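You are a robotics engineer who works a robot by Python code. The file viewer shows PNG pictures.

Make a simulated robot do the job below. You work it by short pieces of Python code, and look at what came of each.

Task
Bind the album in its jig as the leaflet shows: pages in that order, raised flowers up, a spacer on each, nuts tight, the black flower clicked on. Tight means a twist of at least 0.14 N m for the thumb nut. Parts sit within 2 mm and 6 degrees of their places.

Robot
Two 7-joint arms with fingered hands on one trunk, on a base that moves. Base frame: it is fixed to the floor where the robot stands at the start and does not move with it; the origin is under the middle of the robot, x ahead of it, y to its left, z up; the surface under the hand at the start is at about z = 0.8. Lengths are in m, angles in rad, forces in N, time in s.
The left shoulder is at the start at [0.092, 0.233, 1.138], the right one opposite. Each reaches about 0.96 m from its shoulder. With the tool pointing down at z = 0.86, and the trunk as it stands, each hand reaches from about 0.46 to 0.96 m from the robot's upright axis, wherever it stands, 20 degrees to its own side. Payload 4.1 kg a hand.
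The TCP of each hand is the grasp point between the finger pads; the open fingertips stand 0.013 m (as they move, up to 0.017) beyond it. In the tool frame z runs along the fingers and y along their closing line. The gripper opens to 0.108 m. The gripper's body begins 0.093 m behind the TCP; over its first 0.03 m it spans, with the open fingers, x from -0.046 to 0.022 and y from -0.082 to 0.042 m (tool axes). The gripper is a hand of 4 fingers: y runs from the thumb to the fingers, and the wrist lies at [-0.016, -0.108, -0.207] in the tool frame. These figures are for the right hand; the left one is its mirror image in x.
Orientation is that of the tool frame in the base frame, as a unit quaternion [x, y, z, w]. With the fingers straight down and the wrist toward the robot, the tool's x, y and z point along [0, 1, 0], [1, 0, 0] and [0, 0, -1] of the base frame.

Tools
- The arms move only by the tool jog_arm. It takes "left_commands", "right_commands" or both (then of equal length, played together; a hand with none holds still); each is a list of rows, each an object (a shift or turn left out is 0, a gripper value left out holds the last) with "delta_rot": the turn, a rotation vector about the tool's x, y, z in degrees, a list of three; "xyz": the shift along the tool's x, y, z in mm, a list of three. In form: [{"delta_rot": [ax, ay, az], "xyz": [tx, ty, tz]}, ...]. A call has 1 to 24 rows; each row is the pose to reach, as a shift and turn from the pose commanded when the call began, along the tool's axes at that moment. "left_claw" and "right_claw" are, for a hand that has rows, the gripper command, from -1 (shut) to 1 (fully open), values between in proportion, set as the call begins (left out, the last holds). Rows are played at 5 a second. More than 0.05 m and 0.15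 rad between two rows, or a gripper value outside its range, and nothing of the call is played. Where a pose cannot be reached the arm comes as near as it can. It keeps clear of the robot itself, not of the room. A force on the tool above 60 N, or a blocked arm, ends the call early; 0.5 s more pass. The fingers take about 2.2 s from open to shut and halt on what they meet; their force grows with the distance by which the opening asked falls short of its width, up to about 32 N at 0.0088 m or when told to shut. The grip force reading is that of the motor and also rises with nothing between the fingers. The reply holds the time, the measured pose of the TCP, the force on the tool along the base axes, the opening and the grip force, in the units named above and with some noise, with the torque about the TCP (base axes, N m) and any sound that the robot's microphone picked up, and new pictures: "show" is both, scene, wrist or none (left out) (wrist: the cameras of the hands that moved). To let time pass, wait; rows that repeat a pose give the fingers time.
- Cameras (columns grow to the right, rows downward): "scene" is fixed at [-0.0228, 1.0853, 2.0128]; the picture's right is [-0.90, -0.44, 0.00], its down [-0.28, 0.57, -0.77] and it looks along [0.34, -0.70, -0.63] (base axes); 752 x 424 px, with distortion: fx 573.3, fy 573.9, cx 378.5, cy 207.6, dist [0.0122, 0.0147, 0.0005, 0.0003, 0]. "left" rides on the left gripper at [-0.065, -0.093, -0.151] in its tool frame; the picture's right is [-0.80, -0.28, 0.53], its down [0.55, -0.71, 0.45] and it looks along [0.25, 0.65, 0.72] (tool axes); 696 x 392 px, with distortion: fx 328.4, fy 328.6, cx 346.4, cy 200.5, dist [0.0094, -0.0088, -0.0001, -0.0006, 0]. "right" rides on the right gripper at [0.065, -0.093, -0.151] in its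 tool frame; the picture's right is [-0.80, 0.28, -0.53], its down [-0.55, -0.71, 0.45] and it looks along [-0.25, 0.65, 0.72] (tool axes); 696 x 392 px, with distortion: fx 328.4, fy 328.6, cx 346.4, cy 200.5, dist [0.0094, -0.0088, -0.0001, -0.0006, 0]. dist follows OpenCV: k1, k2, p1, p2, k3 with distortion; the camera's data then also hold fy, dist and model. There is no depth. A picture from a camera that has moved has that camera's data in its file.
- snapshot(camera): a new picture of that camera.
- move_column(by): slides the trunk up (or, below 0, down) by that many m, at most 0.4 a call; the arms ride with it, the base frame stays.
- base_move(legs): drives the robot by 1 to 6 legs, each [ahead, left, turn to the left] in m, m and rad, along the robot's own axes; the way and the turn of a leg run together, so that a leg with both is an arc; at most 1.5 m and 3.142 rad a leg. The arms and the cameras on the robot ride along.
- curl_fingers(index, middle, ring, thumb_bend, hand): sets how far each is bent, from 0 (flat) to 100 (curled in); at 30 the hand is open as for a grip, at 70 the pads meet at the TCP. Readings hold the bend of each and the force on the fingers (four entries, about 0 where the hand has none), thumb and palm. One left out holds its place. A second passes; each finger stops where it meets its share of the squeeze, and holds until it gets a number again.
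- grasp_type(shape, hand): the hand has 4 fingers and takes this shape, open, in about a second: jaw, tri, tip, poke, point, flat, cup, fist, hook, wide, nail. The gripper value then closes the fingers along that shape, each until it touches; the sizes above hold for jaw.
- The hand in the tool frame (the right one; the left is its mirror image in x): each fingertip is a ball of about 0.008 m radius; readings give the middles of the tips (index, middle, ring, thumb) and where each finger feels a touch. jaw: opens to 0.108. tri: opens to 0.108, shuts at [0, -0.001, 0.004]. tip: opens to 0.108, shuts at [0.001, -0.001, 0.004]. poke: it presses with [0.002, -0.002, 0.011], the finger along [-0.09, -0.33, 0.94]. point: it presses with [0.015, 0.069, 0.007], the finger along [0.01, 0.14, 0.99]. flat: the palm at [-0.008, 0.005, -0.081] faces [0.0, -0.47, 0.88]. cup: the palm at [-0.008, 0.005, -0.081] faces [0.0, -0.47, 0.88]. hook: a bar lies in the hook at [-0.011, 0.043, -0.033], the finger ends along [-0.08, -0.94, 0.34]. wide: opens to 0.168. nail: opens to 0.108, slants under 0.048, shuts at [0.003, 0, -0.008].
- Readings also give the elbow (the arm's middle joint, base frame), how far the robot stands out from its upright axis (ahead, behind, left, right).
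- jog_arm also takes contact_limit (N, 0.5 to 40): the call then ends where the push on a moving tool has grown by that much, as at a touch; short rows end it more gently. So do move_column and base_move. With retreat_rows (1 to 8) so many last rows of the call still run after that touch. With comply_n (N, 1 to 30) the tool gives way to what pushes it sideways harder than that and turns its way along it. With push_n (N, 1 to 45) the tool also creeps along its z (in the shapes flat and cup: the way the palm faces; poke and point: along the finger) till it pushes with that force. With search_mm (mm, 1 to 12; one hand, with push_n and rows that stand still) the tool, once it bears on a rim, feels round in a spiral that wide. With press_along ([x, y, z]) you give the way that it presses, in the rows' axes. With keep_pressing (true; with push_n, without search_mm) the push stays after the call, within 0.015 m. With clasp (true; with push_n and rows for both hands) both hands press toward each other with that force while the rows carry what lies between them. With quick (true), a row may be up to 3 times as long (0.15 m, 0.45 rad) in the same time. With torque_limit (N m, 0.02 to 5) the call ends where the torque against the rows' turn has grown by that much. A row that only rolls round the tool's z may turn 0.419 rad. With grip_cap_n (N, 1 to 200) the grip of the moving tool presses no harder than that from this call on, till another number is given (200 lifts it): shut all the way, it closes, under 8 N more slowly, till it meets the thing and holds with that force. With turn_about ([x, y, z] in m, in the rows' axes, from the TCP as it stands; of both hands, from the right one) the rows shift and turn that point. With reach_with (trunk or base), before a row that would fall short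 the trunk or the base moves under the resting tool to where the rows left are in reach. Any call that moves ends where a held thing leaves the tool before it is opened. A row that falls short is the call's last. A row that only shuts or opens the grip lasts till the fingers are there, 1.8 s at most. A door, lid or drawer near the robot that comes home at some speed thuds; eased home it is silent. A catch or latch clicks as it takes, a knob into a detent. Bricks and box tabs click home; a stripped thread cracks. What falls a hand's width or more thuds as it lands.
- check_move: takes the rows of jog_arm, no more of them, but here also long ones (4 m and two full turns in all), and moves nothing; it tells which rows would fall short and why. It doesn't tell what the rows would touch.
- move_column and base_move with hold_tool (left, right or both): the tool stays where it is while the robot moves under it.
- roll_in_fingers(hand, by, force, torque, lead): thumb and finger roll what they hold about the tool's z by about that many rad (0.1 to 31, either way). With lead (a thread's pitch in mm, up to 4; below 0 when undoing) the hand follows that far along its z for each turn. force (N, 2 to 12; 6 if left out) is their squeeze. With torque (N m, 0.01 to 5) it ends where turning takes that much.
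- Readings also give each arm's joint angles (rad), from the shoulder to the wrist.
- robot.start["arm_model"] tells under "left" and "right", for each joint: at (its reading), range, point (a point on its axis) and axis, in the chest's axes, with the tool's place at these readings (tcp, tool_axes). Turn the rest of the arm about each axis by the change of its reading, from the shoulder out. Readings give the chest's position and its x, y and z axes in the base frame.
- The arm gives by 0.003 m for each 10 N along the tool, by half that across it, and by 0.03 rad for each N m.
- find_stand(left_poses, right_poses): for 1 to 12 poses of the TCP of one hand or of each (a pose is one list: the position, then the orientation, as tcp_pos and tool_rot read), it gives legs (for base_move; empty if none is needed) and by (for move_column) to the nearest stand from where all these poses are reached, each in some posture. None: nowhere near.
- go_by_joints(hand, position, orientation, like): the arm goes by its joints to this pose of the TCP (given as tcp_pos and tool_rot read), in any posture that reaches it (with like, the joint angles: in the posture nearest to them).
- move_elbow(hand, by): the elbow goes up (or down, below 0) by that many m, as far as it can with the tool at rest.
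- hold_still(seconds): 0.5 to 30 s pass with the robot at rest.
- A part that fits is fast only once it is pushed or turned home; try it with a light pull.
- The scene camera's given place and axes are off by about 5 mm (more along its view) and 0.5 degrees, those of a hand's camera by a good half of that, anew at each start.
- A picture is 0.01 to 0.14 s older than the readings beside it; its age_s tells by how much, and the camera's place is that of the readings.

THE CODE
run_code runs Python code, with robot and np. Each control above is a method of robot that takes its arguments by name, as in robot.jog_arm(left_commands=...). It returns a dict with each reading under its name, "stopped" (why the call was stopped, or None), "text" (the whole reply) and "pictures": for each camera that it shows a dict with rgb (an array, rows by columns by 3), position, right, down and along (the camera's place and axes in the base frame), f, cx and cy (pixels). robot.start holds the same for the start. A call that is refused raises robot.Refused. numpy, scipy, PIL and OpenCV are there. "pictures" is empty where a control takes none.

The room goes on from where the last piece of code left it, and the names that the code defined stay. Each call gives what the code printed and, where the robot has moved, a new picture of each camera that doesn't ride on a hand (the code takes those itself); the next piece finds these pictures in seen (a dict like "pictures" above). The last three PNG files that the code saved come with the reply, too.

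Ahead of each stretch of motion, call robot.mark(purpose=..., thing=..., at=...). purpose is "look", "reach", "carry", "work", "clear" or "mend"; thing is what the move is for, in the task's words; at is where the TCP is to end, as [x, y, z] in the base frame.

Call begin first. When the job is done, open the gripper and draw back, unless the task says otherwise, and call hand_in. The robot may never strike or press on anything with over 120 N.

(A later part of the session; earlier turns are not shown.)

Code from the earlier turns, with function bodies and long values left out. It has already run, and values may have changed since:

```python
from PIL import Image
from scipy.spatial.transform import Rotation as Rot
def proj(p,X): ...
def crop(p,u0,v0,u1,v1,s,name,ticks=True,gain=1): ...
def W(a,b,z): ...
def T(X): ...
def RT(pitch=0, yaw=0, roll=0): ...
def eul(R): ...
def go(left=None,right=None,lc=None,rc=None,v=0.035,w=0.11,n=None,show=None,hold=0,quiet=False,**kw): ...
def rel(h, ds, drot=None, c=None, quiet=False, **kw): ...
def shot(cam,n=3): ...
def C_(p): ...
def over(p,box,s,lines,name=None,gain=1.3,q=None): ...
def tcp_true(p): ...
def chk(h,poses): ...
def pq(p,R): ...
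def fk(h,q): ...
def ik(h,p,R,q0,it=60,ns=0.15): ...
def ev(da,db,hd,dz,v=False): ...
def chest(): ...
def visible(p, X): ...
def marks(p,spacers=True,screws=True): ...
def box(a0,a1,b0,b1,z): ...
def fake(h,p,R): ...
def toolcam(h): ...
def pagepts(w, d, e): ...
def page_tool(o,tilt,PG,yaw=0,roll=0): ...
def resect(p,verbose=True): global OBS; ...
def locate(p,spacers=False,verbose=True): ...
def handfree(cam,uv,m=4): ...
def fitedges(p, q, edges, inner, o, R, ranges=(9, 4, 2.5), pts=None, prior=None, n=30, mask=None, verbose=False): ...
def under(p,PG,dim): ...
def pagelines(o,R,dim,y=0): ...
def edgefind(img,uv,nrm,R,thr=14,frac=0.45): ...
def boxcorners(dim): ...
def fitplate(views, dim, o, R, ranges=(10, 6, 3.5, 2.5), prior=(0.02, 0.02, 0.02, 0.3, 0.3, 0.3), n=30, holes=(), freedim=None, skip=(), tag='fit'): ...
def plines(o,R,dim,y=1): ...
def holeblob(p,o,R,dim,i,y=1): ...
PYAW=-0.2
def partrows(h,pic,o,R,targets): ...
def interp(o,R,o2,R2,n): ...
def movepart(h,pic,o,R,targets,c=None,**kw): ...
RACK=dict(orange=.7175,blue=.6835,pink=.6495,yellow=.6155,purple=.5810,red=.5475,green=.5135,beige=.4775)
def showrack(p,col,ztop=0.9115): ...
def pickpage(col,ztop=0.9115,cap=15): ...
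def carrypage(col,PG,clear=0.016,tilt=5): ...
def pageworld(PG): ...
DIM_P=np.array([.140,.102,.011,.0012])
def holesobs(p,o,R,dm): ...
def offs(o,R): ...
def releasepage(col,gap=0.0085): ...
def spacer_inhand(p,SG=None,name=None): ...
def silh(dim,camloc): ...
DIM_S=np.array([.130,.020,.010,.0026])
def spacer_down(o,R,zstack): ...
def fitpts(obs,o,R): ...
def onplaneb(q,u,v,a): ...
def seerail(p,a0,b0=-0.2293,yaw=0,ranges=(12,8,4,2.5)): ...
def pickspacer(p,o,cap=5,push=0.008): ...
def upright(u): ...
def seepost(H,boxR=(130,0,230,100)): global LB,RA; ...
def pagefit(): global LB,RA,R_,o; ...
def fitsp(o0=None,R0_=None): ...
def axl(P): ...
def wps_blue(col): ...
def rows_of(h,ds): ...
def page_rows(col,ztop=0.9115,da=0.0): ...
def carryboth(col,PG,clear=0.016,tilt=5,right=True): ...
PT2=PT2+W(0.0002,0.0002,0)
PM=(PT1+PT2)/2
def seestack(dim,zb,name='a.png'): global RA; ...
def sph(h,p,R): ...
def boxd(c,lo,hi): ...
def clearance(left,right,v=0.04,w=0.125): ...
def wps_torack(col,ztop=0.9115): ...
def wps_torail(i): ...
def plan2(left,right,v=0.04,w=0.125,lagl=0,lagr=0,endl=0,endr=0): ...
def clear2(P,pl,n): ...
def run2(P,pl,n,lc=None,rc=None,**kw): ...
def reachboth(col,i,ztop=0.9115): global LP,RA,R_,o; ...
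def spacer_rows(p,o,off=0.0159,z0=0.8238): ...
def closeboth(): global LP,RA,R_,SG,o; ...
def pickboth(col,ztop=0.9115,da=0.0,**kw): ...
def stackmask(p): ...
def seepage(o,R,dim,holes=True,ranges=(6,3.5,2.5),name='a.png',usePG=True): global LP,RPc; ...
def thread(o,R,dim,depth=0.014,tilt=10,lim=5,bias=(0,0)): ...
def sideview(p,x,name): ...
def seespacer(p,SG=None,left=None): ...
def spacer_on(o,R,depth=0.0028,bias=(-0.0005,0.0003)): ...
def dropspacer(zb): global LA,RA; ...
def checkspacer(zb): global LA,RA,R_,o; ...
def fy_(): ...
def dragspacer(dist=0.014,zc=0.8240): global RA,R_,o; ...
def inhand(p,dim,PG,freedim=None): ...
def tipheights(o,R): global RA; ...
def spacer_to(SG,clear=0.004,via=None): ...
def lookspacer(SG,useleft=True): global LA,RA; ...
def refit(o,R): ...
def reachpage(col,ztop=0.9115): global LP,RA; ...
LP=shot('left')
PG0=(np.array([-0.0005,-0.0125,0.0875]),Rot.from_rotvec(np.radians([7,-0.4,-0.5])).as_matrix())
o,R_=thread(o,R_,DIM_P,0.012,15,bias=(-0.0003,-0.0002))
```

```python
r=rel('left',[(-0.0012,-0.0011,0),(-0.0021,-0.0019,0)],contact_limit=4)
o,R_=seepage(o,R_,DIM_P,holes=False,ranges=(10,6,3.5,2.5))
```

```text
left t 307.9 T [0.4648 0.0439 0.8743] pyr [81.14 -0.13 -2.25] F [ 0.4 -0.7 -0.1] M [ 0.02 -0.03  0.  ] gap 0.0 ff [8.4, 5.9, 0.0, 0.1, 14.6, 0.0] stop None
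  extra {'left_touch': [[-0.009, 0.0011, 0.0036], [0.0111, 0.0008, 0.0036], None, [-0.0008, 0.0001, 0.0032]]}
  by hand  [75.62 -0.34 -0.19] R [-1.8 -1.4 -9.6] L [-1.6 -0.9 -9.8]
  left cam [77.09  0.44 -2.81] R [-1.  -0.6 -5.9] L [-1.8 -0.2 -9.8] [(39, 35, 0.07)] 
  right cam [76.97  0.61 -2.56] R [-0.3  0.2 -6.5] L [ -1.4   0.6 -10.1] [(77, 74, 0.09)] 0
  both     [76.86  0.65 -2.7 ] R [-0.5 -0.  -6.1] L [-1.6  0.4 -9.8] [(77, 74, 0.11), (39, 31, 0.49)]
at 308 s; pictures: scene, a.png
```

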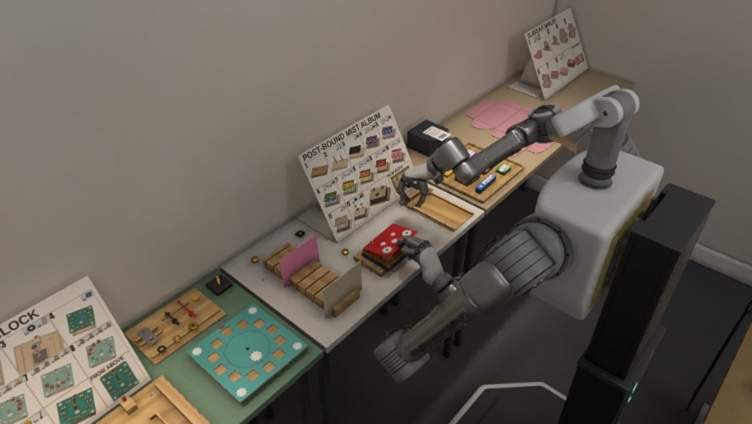

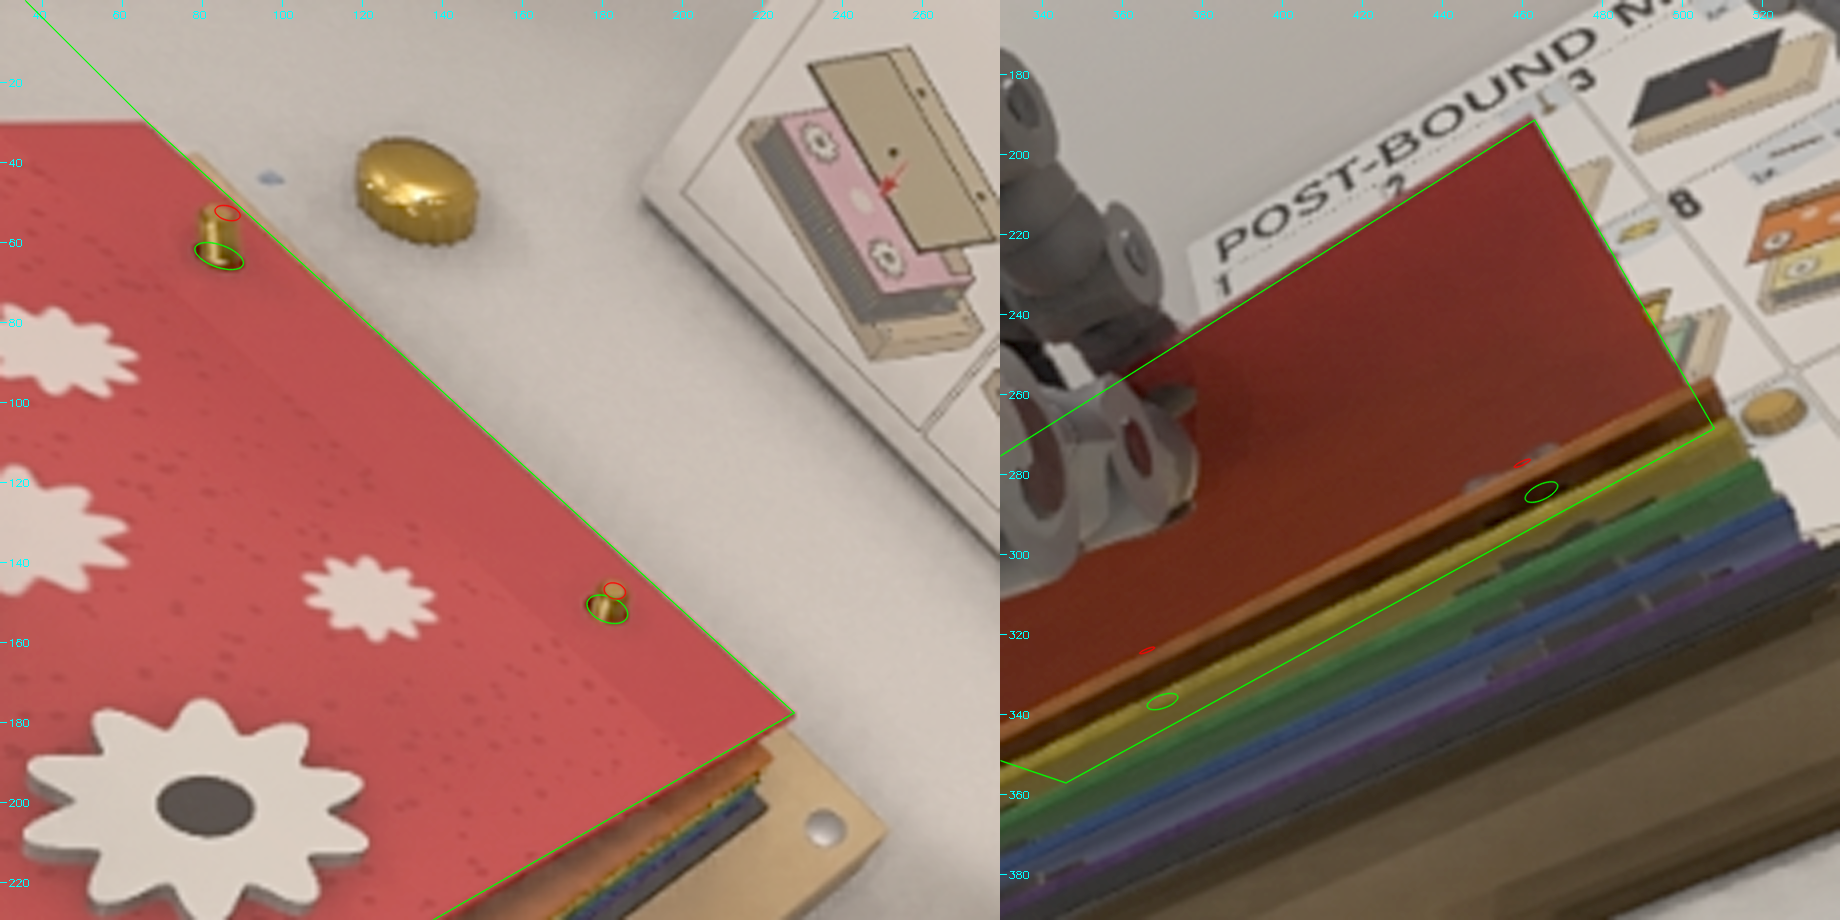

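```python
p=shot('right',6)
a=crop(p,165,133,200,168,22,None,gain=1.4); b_=crop(p,68,40,103,75,22,None,gain=1.4)
Image.fromarray(np.hstack([a,b_])).save('a.png')
q=C_(RPc)
for nm,d in(('+a',W(0.002,0,0)),('+b',W(0,0.002,0)),('+z',W(0,0,0.002))): print(nm,(proj(q,PT2+d)-proj(q,PT2)).round(2))
print(proj(q,PT2),proj(q,o+R_@np.array([-.04,DIM_P[3],0])))
```

```text
+a [[ 2.62 -1.38]]
+b [[-2.38 -2.31]]
+z [[ 0.55 -1.84]]
[[183.21947275 147.22481924]] [[181.47546972 151.77352933]]
at 308 s; pictures: a.png
```

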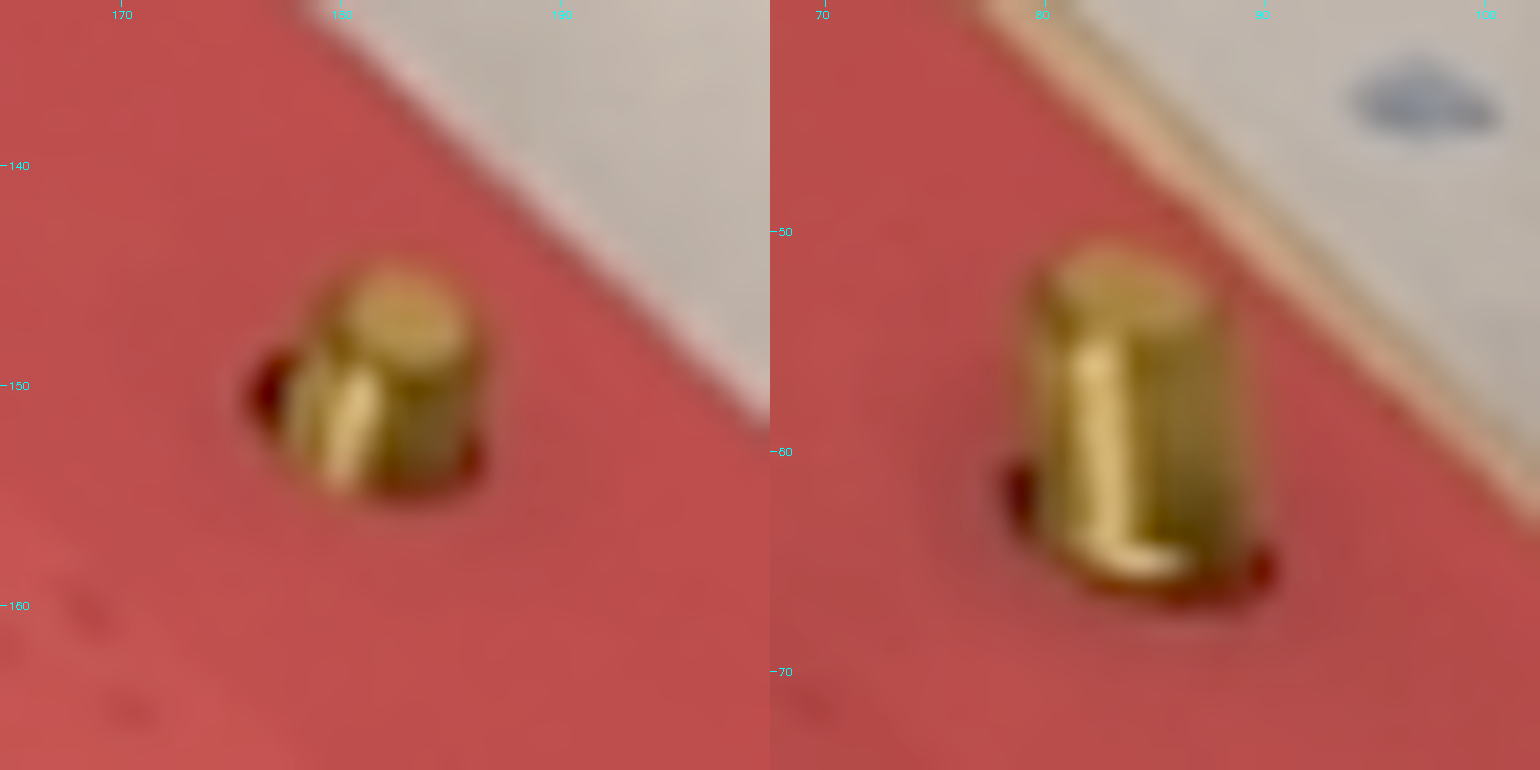

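```python
r=rel('left',[(-0.0005,0.0008,0),(-0.001,0.0017,-0.001)],drot=[(0,0,-0.6),(0,0,-1.2)],contact_limit=4)
o,R_=seepage(o,R_,DIM_P,holes=False,ranges=(10,6,3.5,2.5))
```

```text
left t 308.7 T [0.4646 0.0467 0.8712] pyr [80.99 -1.03 -2.27] F [0.7 0.9 0.5] M [-0.03 -0.04 -0.03] gap 0.0 ff [8.4, 6.1, 0.0, 0.0, 14.6, 0.1] stop None
  extra {'left_touch': [[-0.0094, 0.0008, 0.0043], [0.0098, 0.0007, 0.0027], None, [-0.0011, 0.0002, 0.0027]]}
  by hand  [75.49 -1.25 -0.18] R [ -3.2  -1.  -11.8] L [ -1.6  -0.5 -12.1]
  left cam [78.28 -0.22 -2.72] R [-1.7  0.3 -6.4] L [ -1.6   0.7 -10.2] [(37, 35, 0.08)] 
  right cam [77.98 -0.11 -2.5 ] R [-1.3  1.  -7. ] L [ -1.4   1.4 -10.5] [(76, 71, 0.11)] 0
  both     [77.98 -0.09 -2.61] R [-1.4  0.8 -6.7] L [ -1.5   1.2 -10.3] [(76, 71, 0.13), (36, 21, 0.45)]
at 309 s; pictures: scene, a.png
```

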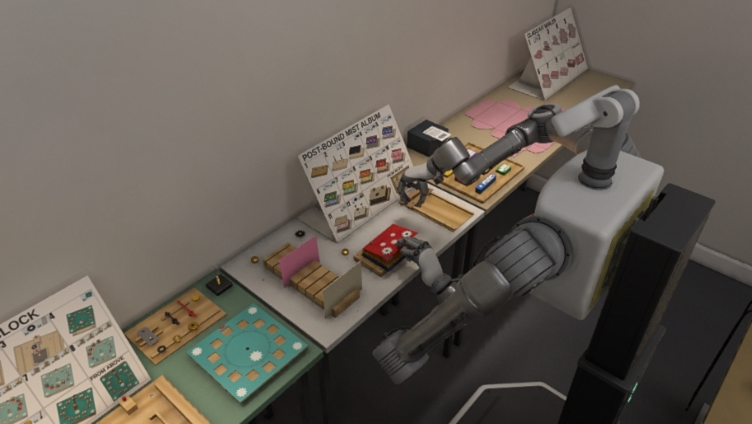

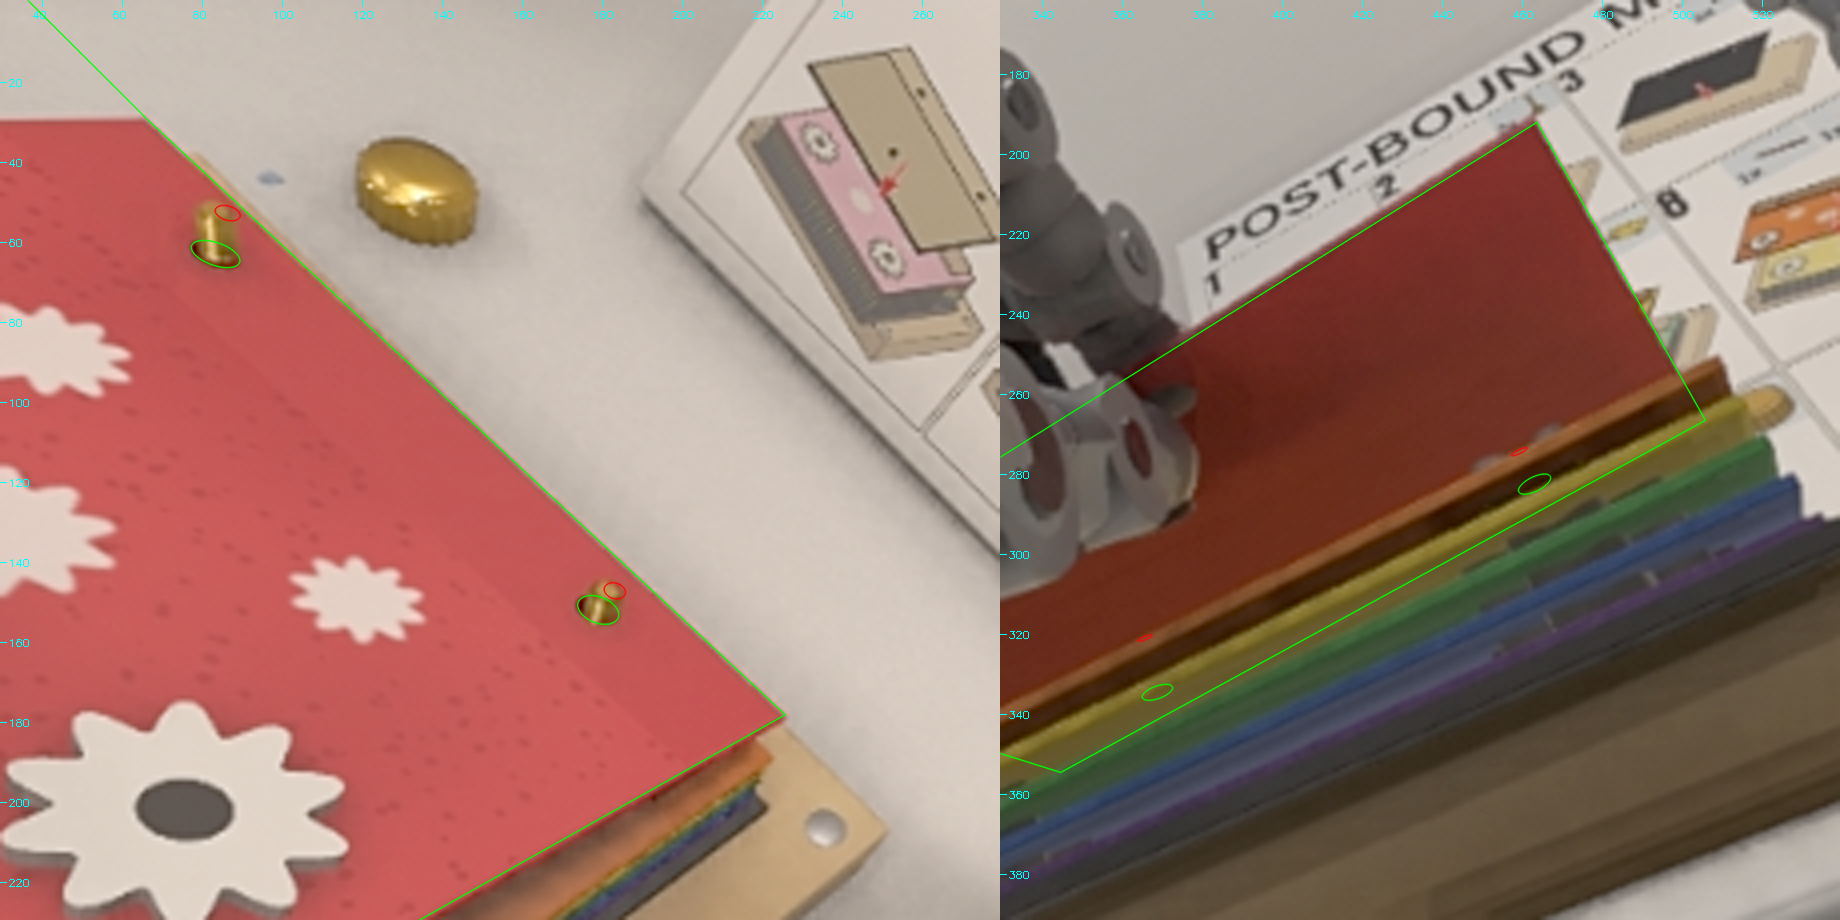

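```python
p=shot('right',6)
a=crop(p,163,133,198,168,22,None,gain=1.4); b_=crop(p,68,40,103,75,22,None,gain=1.4)
Image.fromarray(np.hstack([a,b_])).save('a.png')
print(proj(q,PT2),proj(q,o+R_@np.array([-.04,DIM_P[3],0])))
```

```text
[[183.21947275 147.22481924]] [[179.16403499 151.96323726]]
at 309 s; pictures: a.png
```

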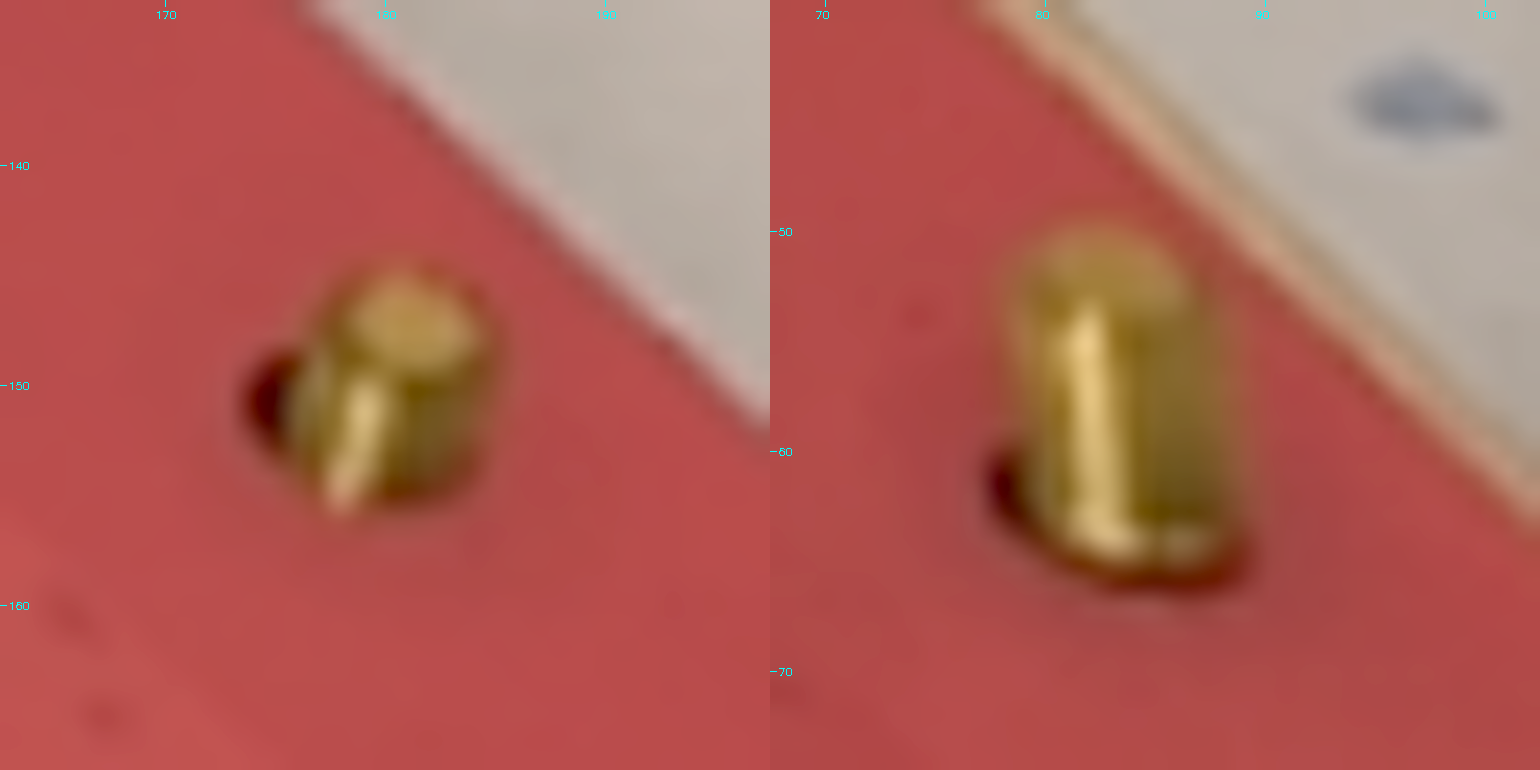

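```python
r=rel('left',[(0.0002,-0.0014,0),(0.0005,-0.0028,0)],contact_limit=4)
o,R_=seepage(o,R_,DIM_P,holes=False,ranges=(10,6,3.5,2.5))
```

```text
left t 309.5 T [0.4654 0.0434 0.8722] pyr [81.01 -0.95 -2.11] F [0.2 0.6 0. ] M [-0.   -0.03  0.02] gap 0.0 ff [8.0, 5.9, 0.1, 0.0, 13.9, 0.0] stop None
  extra {'left_touch': [[-0.0092, 0.0009, 0.0037], [0.0096, 0.0015, 0.0027], None, [-0.0006, -0.0002, 0.0025]]}
  by hand  [75.54 -1.21 -0.13] R [ -2.3  -3.8 -11.6] L [ -0.8  -3.3 -11.8]
  left cam [77.8   0.78 -2.57] R [-0.3 -1.2 -7. ] L [ -1.6  -0.8 -10.6] [(37, 36, 0.06)] 
  right cam [77.58  0.87 -2.24] R [-0.1 -0.8 -7.4] L [ -1.5  -0.4 -10.5] [(77, 73, 0.08)] 0
  both     [77.64  0.9  -2.32] R [-0.2 -0.9 -7.2] L [ -1.6  -0.4 -10.5] [(77, 73, 0.12), (36, 31, 0.32)]
at 310 s; pictures: scene, a.png
```

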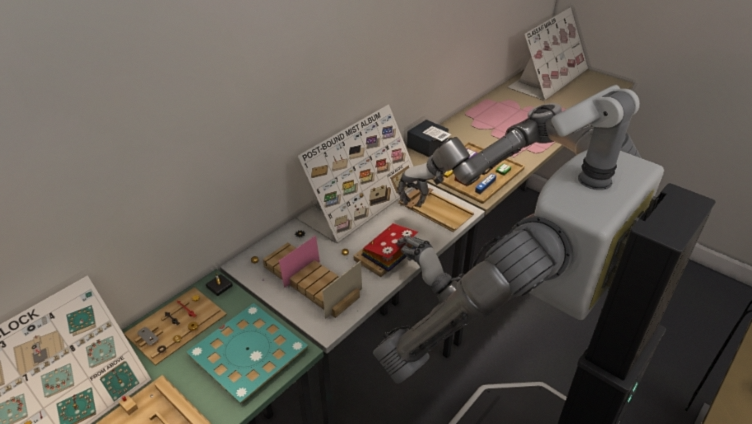

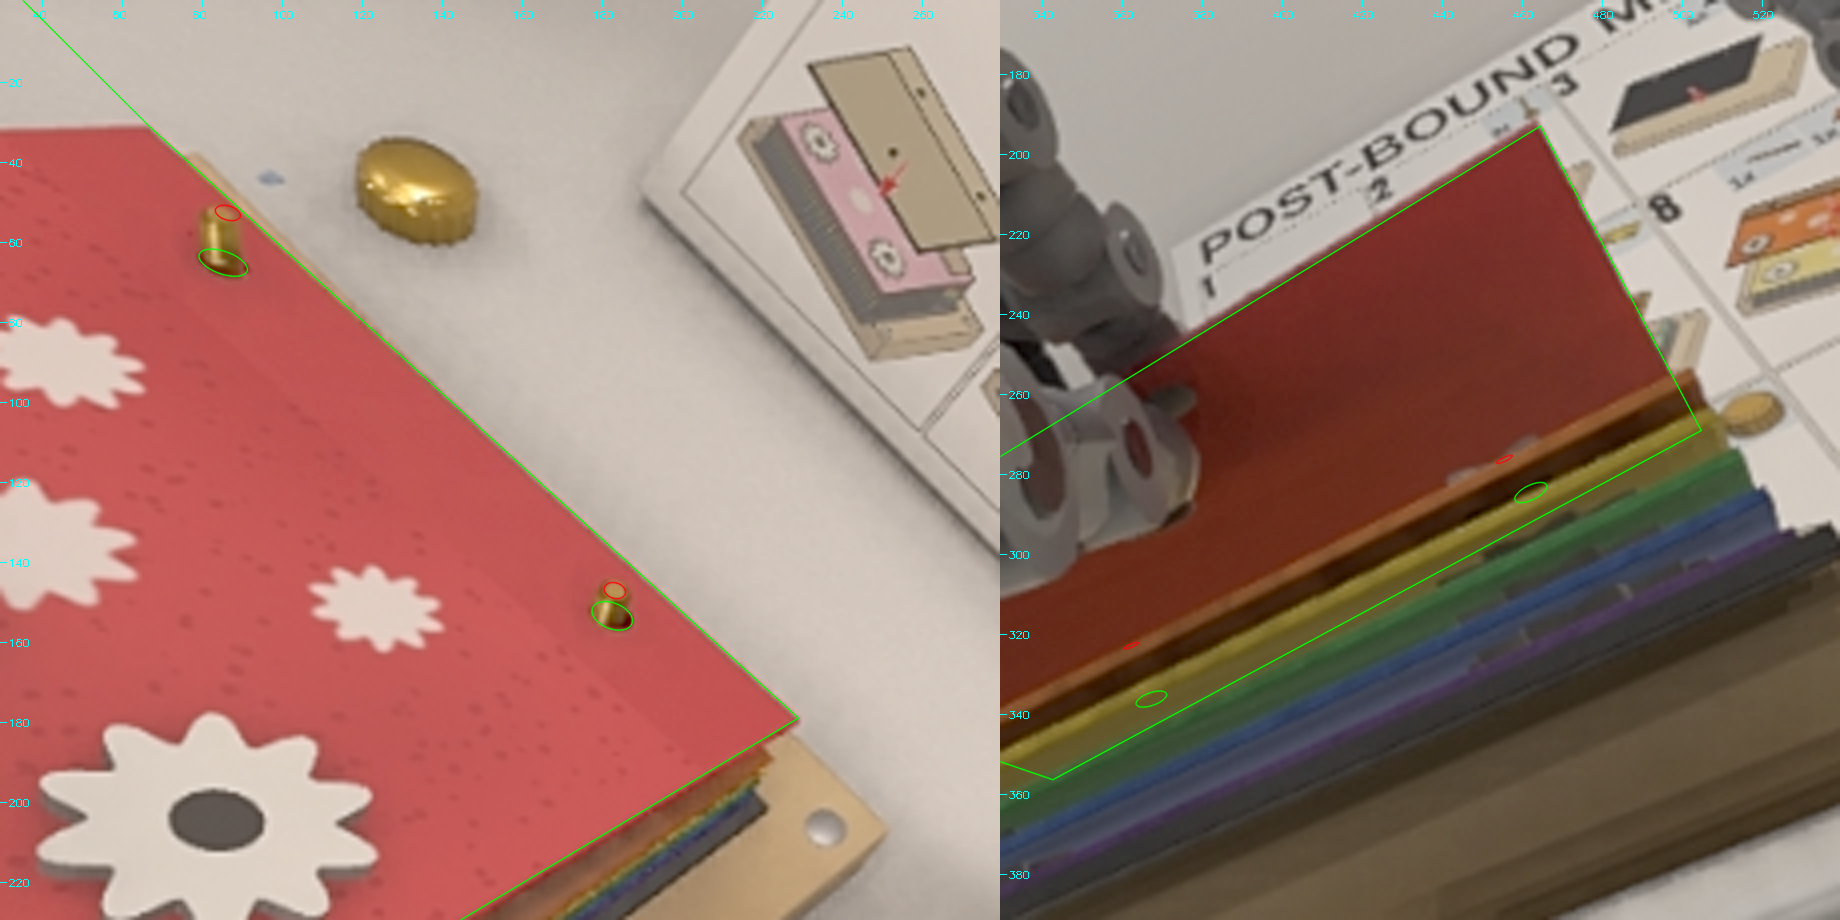

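```python
r=rel('left',[(0.0003,0.001,0),(0.0012,0.0018,0)],drot=[(1.0,1.2,0),(2.0,2.6,0)],contact_limit=4)
o,R_=seepage(o,R_,DIM_P,holes=False,ranges=(10,6,3.5,2.5))
```

```text
left t 310.5 T [0.4651 0.0446 0.8704] pyr [78.36 -0.84 -0.17] F [-1.1  0.4  0.4] M [-0.01 -0.   -0.02] gap 0.0 ff [7.8, 6.0, 0.0, 0.0, 13.8, 0.1] stop None
  extra {'left_touch': [[-0.0091, 0.0001, 0.0038], [0.0085, 0.0014, 0.0023], None, [-0.0006, 0.0001, 0.0029]]}
  by hand  [72.86 -1.17  1.87] R [ -2.9  -1.8 -16.5] L [ -1.5  -1.4 -13.9]
  left cam [75.51 -0.11 -0.4 ] R [ -1.2  -0.9 -11.7] L [ -1.3  -0.4 -12.2] [(37, 32, 0.08)] 
  right cam [75.19  0.08 -0.1 ] R [ -0.7  -0.2 -12.2] L [ -1.    0.3 -12.3] [(77, 75, 0.07)] 0
  both     [75.23  0.1  -0.18] R [ -0.7  -0.3 -12. ] L [ -1.    0.2 -12.3] [(77, 75, 0.08), (37, 14, 0.67)]
at 311 s; pictures: scene, a.png
```

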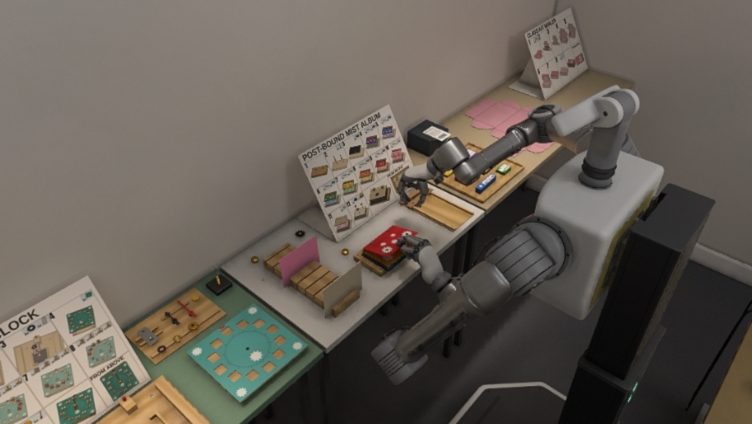

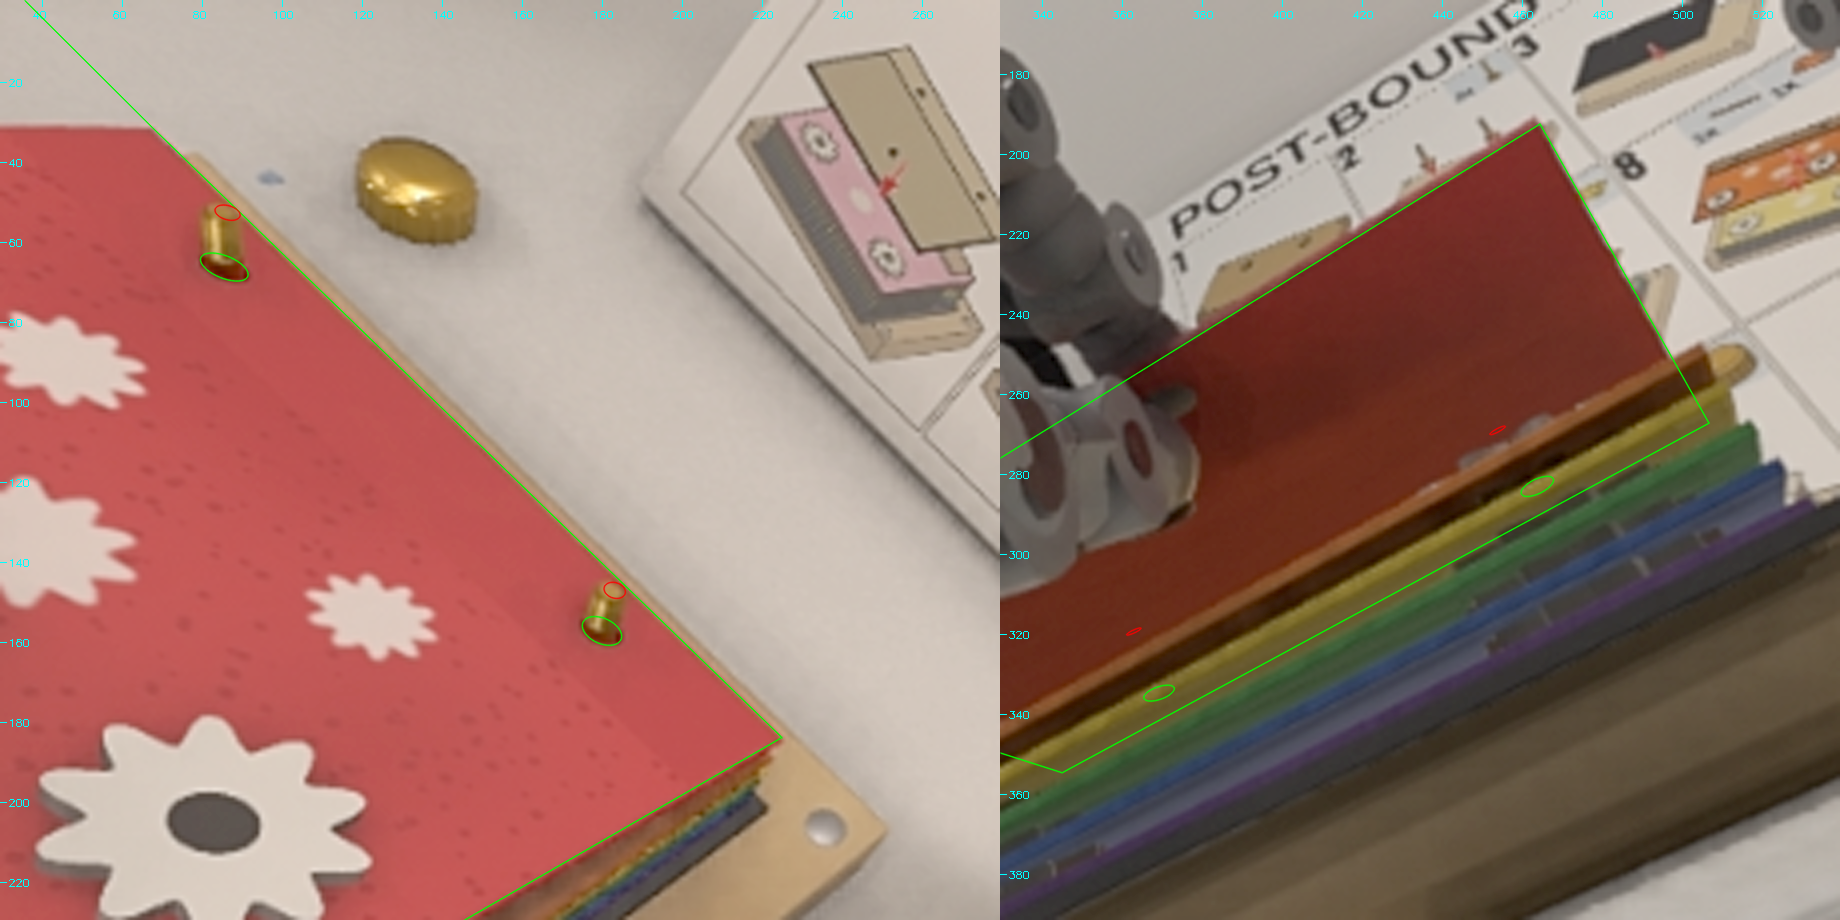

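```python
r=releasepage('red')
o,R_=seestack(DIM_P,0.8448)
```

```text
left t 313.4 T [0.423  0.0542 0.9015] pyr [78.32 -0.88 -0.18] F [ 0.4 -1.2  0.9] M [ 0.01 -0.02  0.  ] gap 0.0086 ff [0.1, 0.1, 0.0, 0.1, 0.0, 0.0] stop None
lies [0.5476 0.0459 0.8446] [89.51 -0.27  0.16] [(78, 76, 0.09)]
at 313 s; pictures: scene, a.png
```

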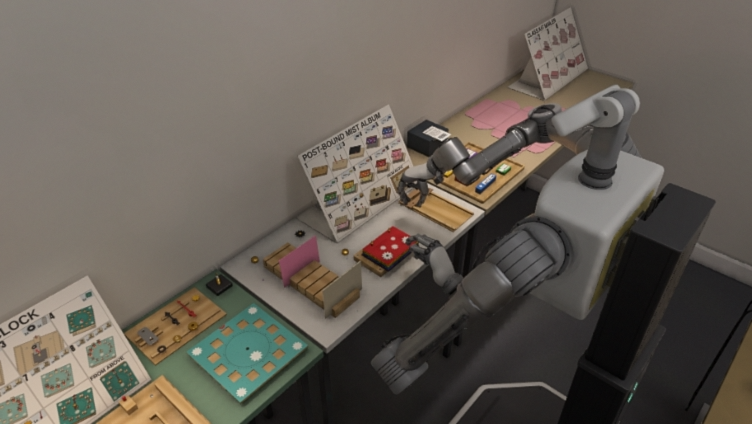

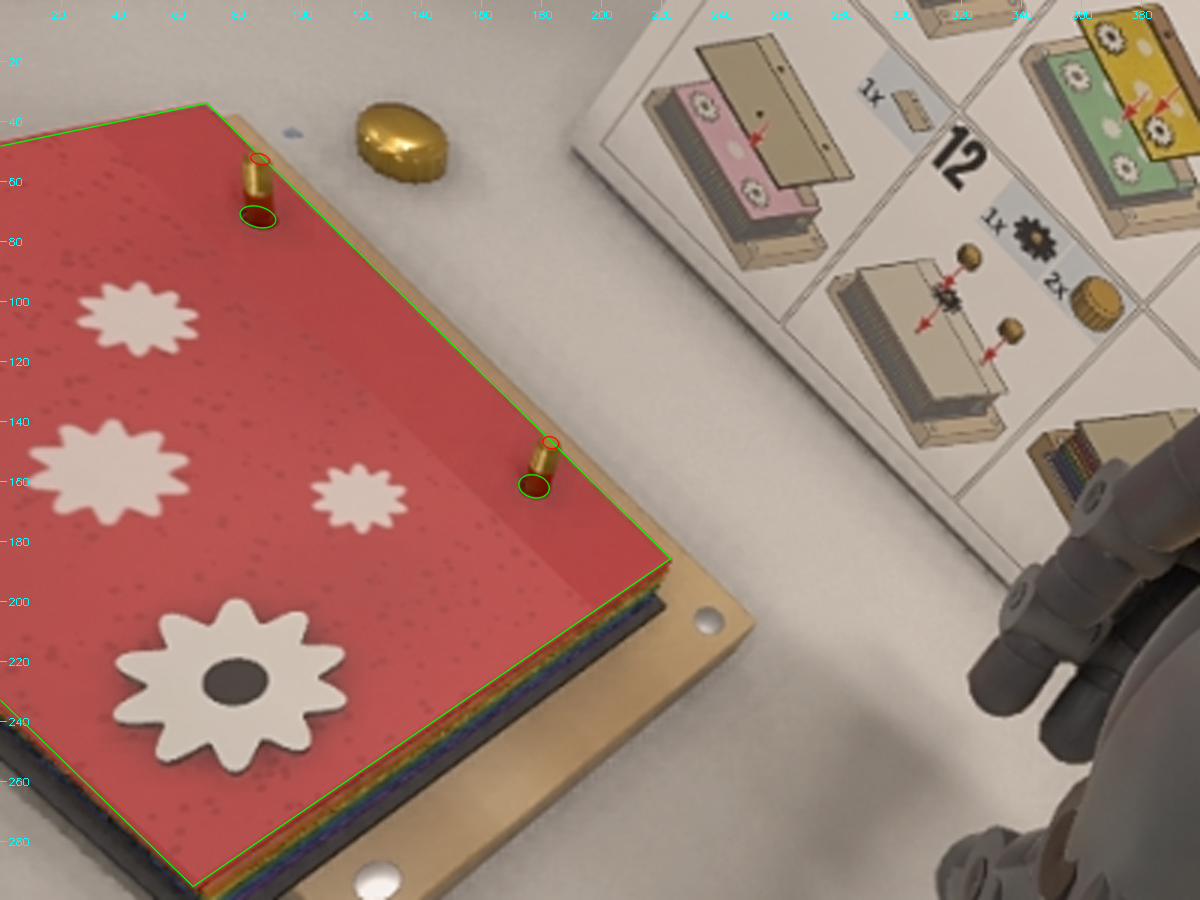

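```python
ZTOP=0.8495
robot.mark(purpose='reach',thing='spacer',at=list(W(0.602,-0.2285,0.827)))
r=go(right=[(W(0.585,-0.195,0.866),RT(0.5,4)),(W(0.6005,-0.2285,0.836),RT(0.7,1.8))],v=0.04)
RA=locate(shot('right'),True)
o,R_,st=seerail(RA,0.6063,yaw=2,ranges=(6,4,2.5)); print(T(o).round(4),eul(R_),st,T(tcp_true(RA)[0]).round(4))
o6,R6,st=seerail(RA,0.6384,ranges=(6,4,2.5)); print(T(o6).round(4),eul(R6),st)
over(RA,(130,60,480,362),3,plines(o,R_,DIM_S)+plines(o6,R6,DIM_S),'b.png')
```

```text
right t 314.9 T [ 0.6009 -0.2275  0.8366] pyr [ 0.9   1.92 -0.22] F [ 0.4  0.6 -0.5] M [ 0.   -0.04 -0.02] gap 0.0234 ff [0.0, 0.0, 0.0, 0.0, 0.1, 0.0] stop None
resect right 6 rms 0.09 [1.9 0.9 0.9] [-0.01  0.01 -0.07]
[ 0.6063 -0.2289  0.8132] [ 9.00e+01  2.02e+00 -4.00e-02] [(114, 101, 0.08)] [ 0.6029 -0.2265  0.8375]
[ 0.6372 -0.2291  0.8133] [ 9.003e+01 -3.600e-01 -5.000e-02] [(98, 96, 0.09)]
at 315 s; pictures: scene, b.png
```

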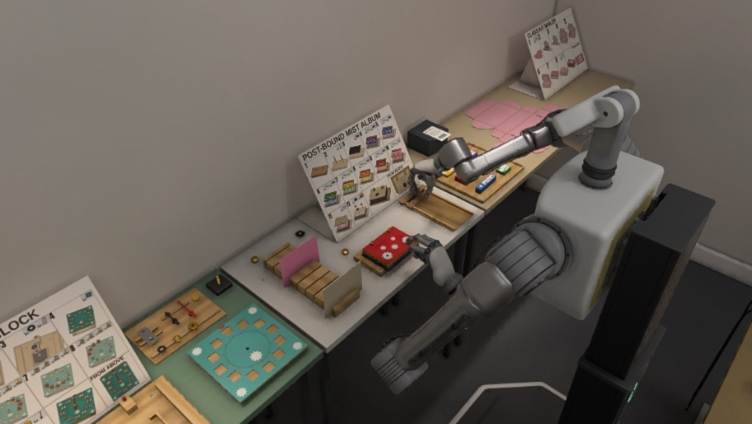

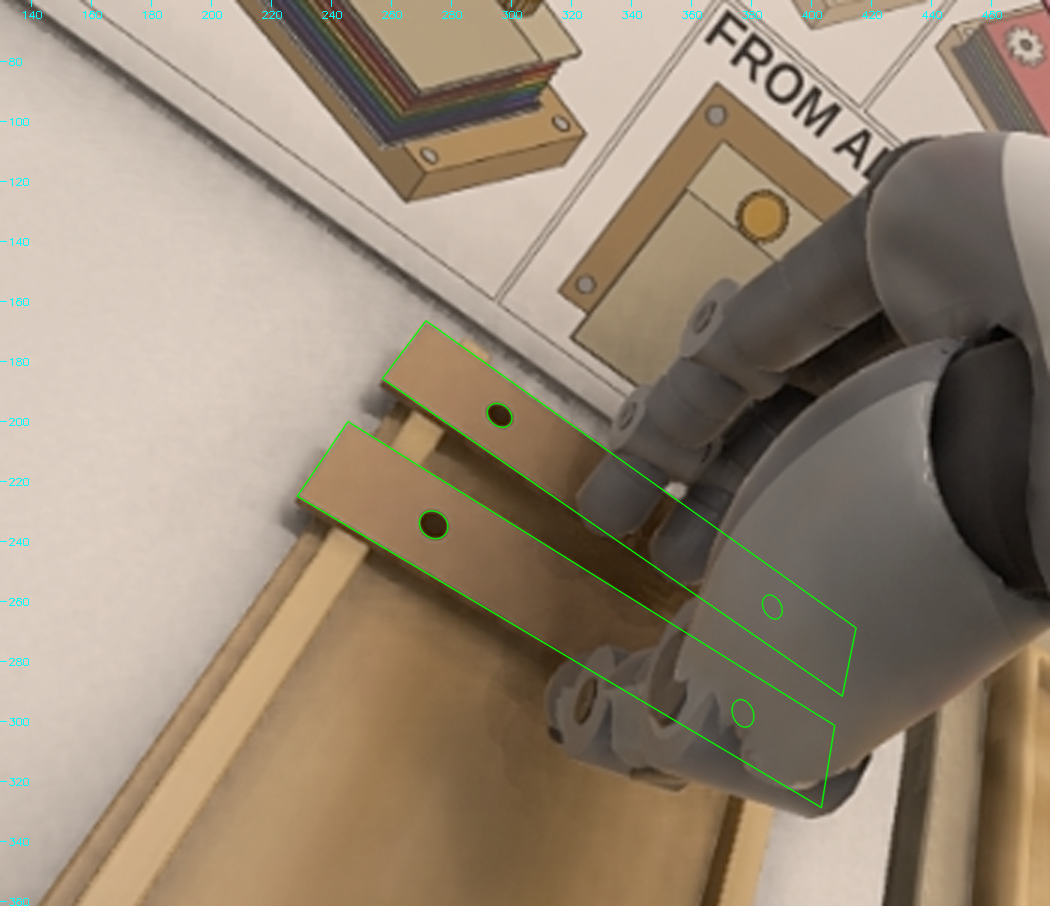

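```python
tp=T(tcp_true(RA)[0]); c=T(o); d=np.array([c[0]-0.0050,c[1],0.8268])-tp
robot.mark(purpose='work',thing='spacer',at=list(W(*(tp+d+[-0.015,0,0]))))
r=rel('right',[d*[1,1,0.6],d,d+[-0.0005,0,-0.0002],d+[-0.005,0,-0.0005],d+[-0.014,0,-0.0006],d+[-0.021,0,-0.0006],d+[-0.020,0,-0.0006],d+[-0.0145,0,-0.0006]],drot=[(0,0,0)]*4+[(0,0,-0.6)]+[(0,0,-1)]*3)
RA=locate(shot('right'),True); o,R_,st=seerail(RA,0.589,c[1],yaw=1.5,ranges=(8,4,2.5)); print(T(o).round(4),eul(R_),st,T(tcp_true(RA)[0]).round(4))
over(RA,(130,60,480,362),3,plines(o,R_,DIM_S),'b.png')
```

```text
right t 317.6 T [ 0.5842 -0.2268  0.8234] pyr [0.87 1.19 0.02] F [-0.7 -0.8 -0.2] M [-0.01  0.01  0.  ] gap 0.0234 ff [0.1, 0.0, 0.0, 0.0, 0.1, 0.0] stop None
resect right 7 rms 0.09 [ 1.9 -0.9  1.6] [-0.01 -0.01 -0.04]
[ 0.585  -0.2304  0.8132] [ 9.0e+01  1.2e+00 -2.0e-02] [(94, 89, 0.1)] [ 0.5862 -0.2277  0.825 ]
at 318 s; pictures: scene, b.png
```

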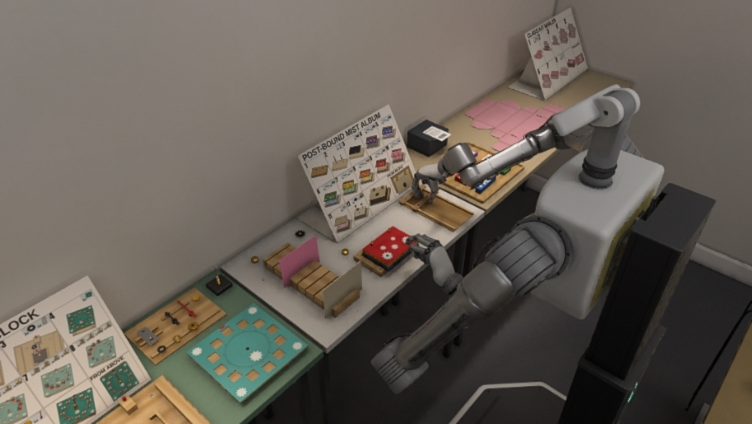

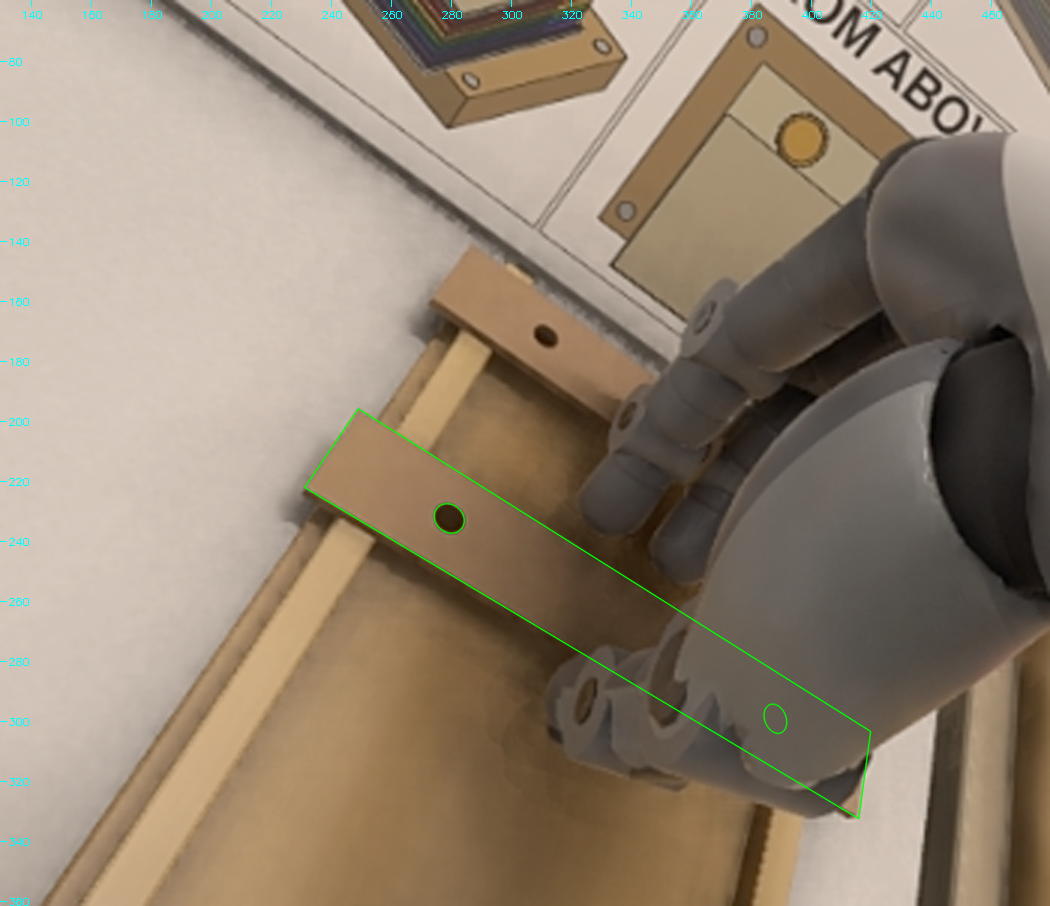

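```python
tp=T(tcp_true(RA)[0]); c=T(o); d=np.array([c[0]+0.0008,c[1],0.8187])-tp
robot.mark(purpose='reach',thing='spacer',at=list(W(*(tp+d))))
r=rel('right',[d*[1,1,0.55],d])
print(tipheights(o,R_))
o,R_,st=seerail(RA,c[0],c[1],yaw=1.2,ranges=(4,2.5)); print(T(o).round(4),eul(R_),st)
```

```text
right t 318.3 T [ 0.587  -0.2311  0.8189] pyr [ 0.88  0.97 -0.03] F [-0.5 -0.5  0.6] M [-0.03 -0.02 -0.01] gap 0.0234 ff [0.0, 0.0, 0.0, 0.1, 0.1, 0.0] stop None
tcp [ 0.5872 -0.2308  0.8187] tips [[9.3, 1.3, 22.9], [-10.5, 1.8, 22.3], [-1.3, 2.3, -18.2]]
1.792225962822691
[ 0.585  -0.2301  0.8132] [ 8.997e+01  9.700e-01 -8.000e-02] [(98, 98, 0.11)]
at 318 s; pictures: scene
```

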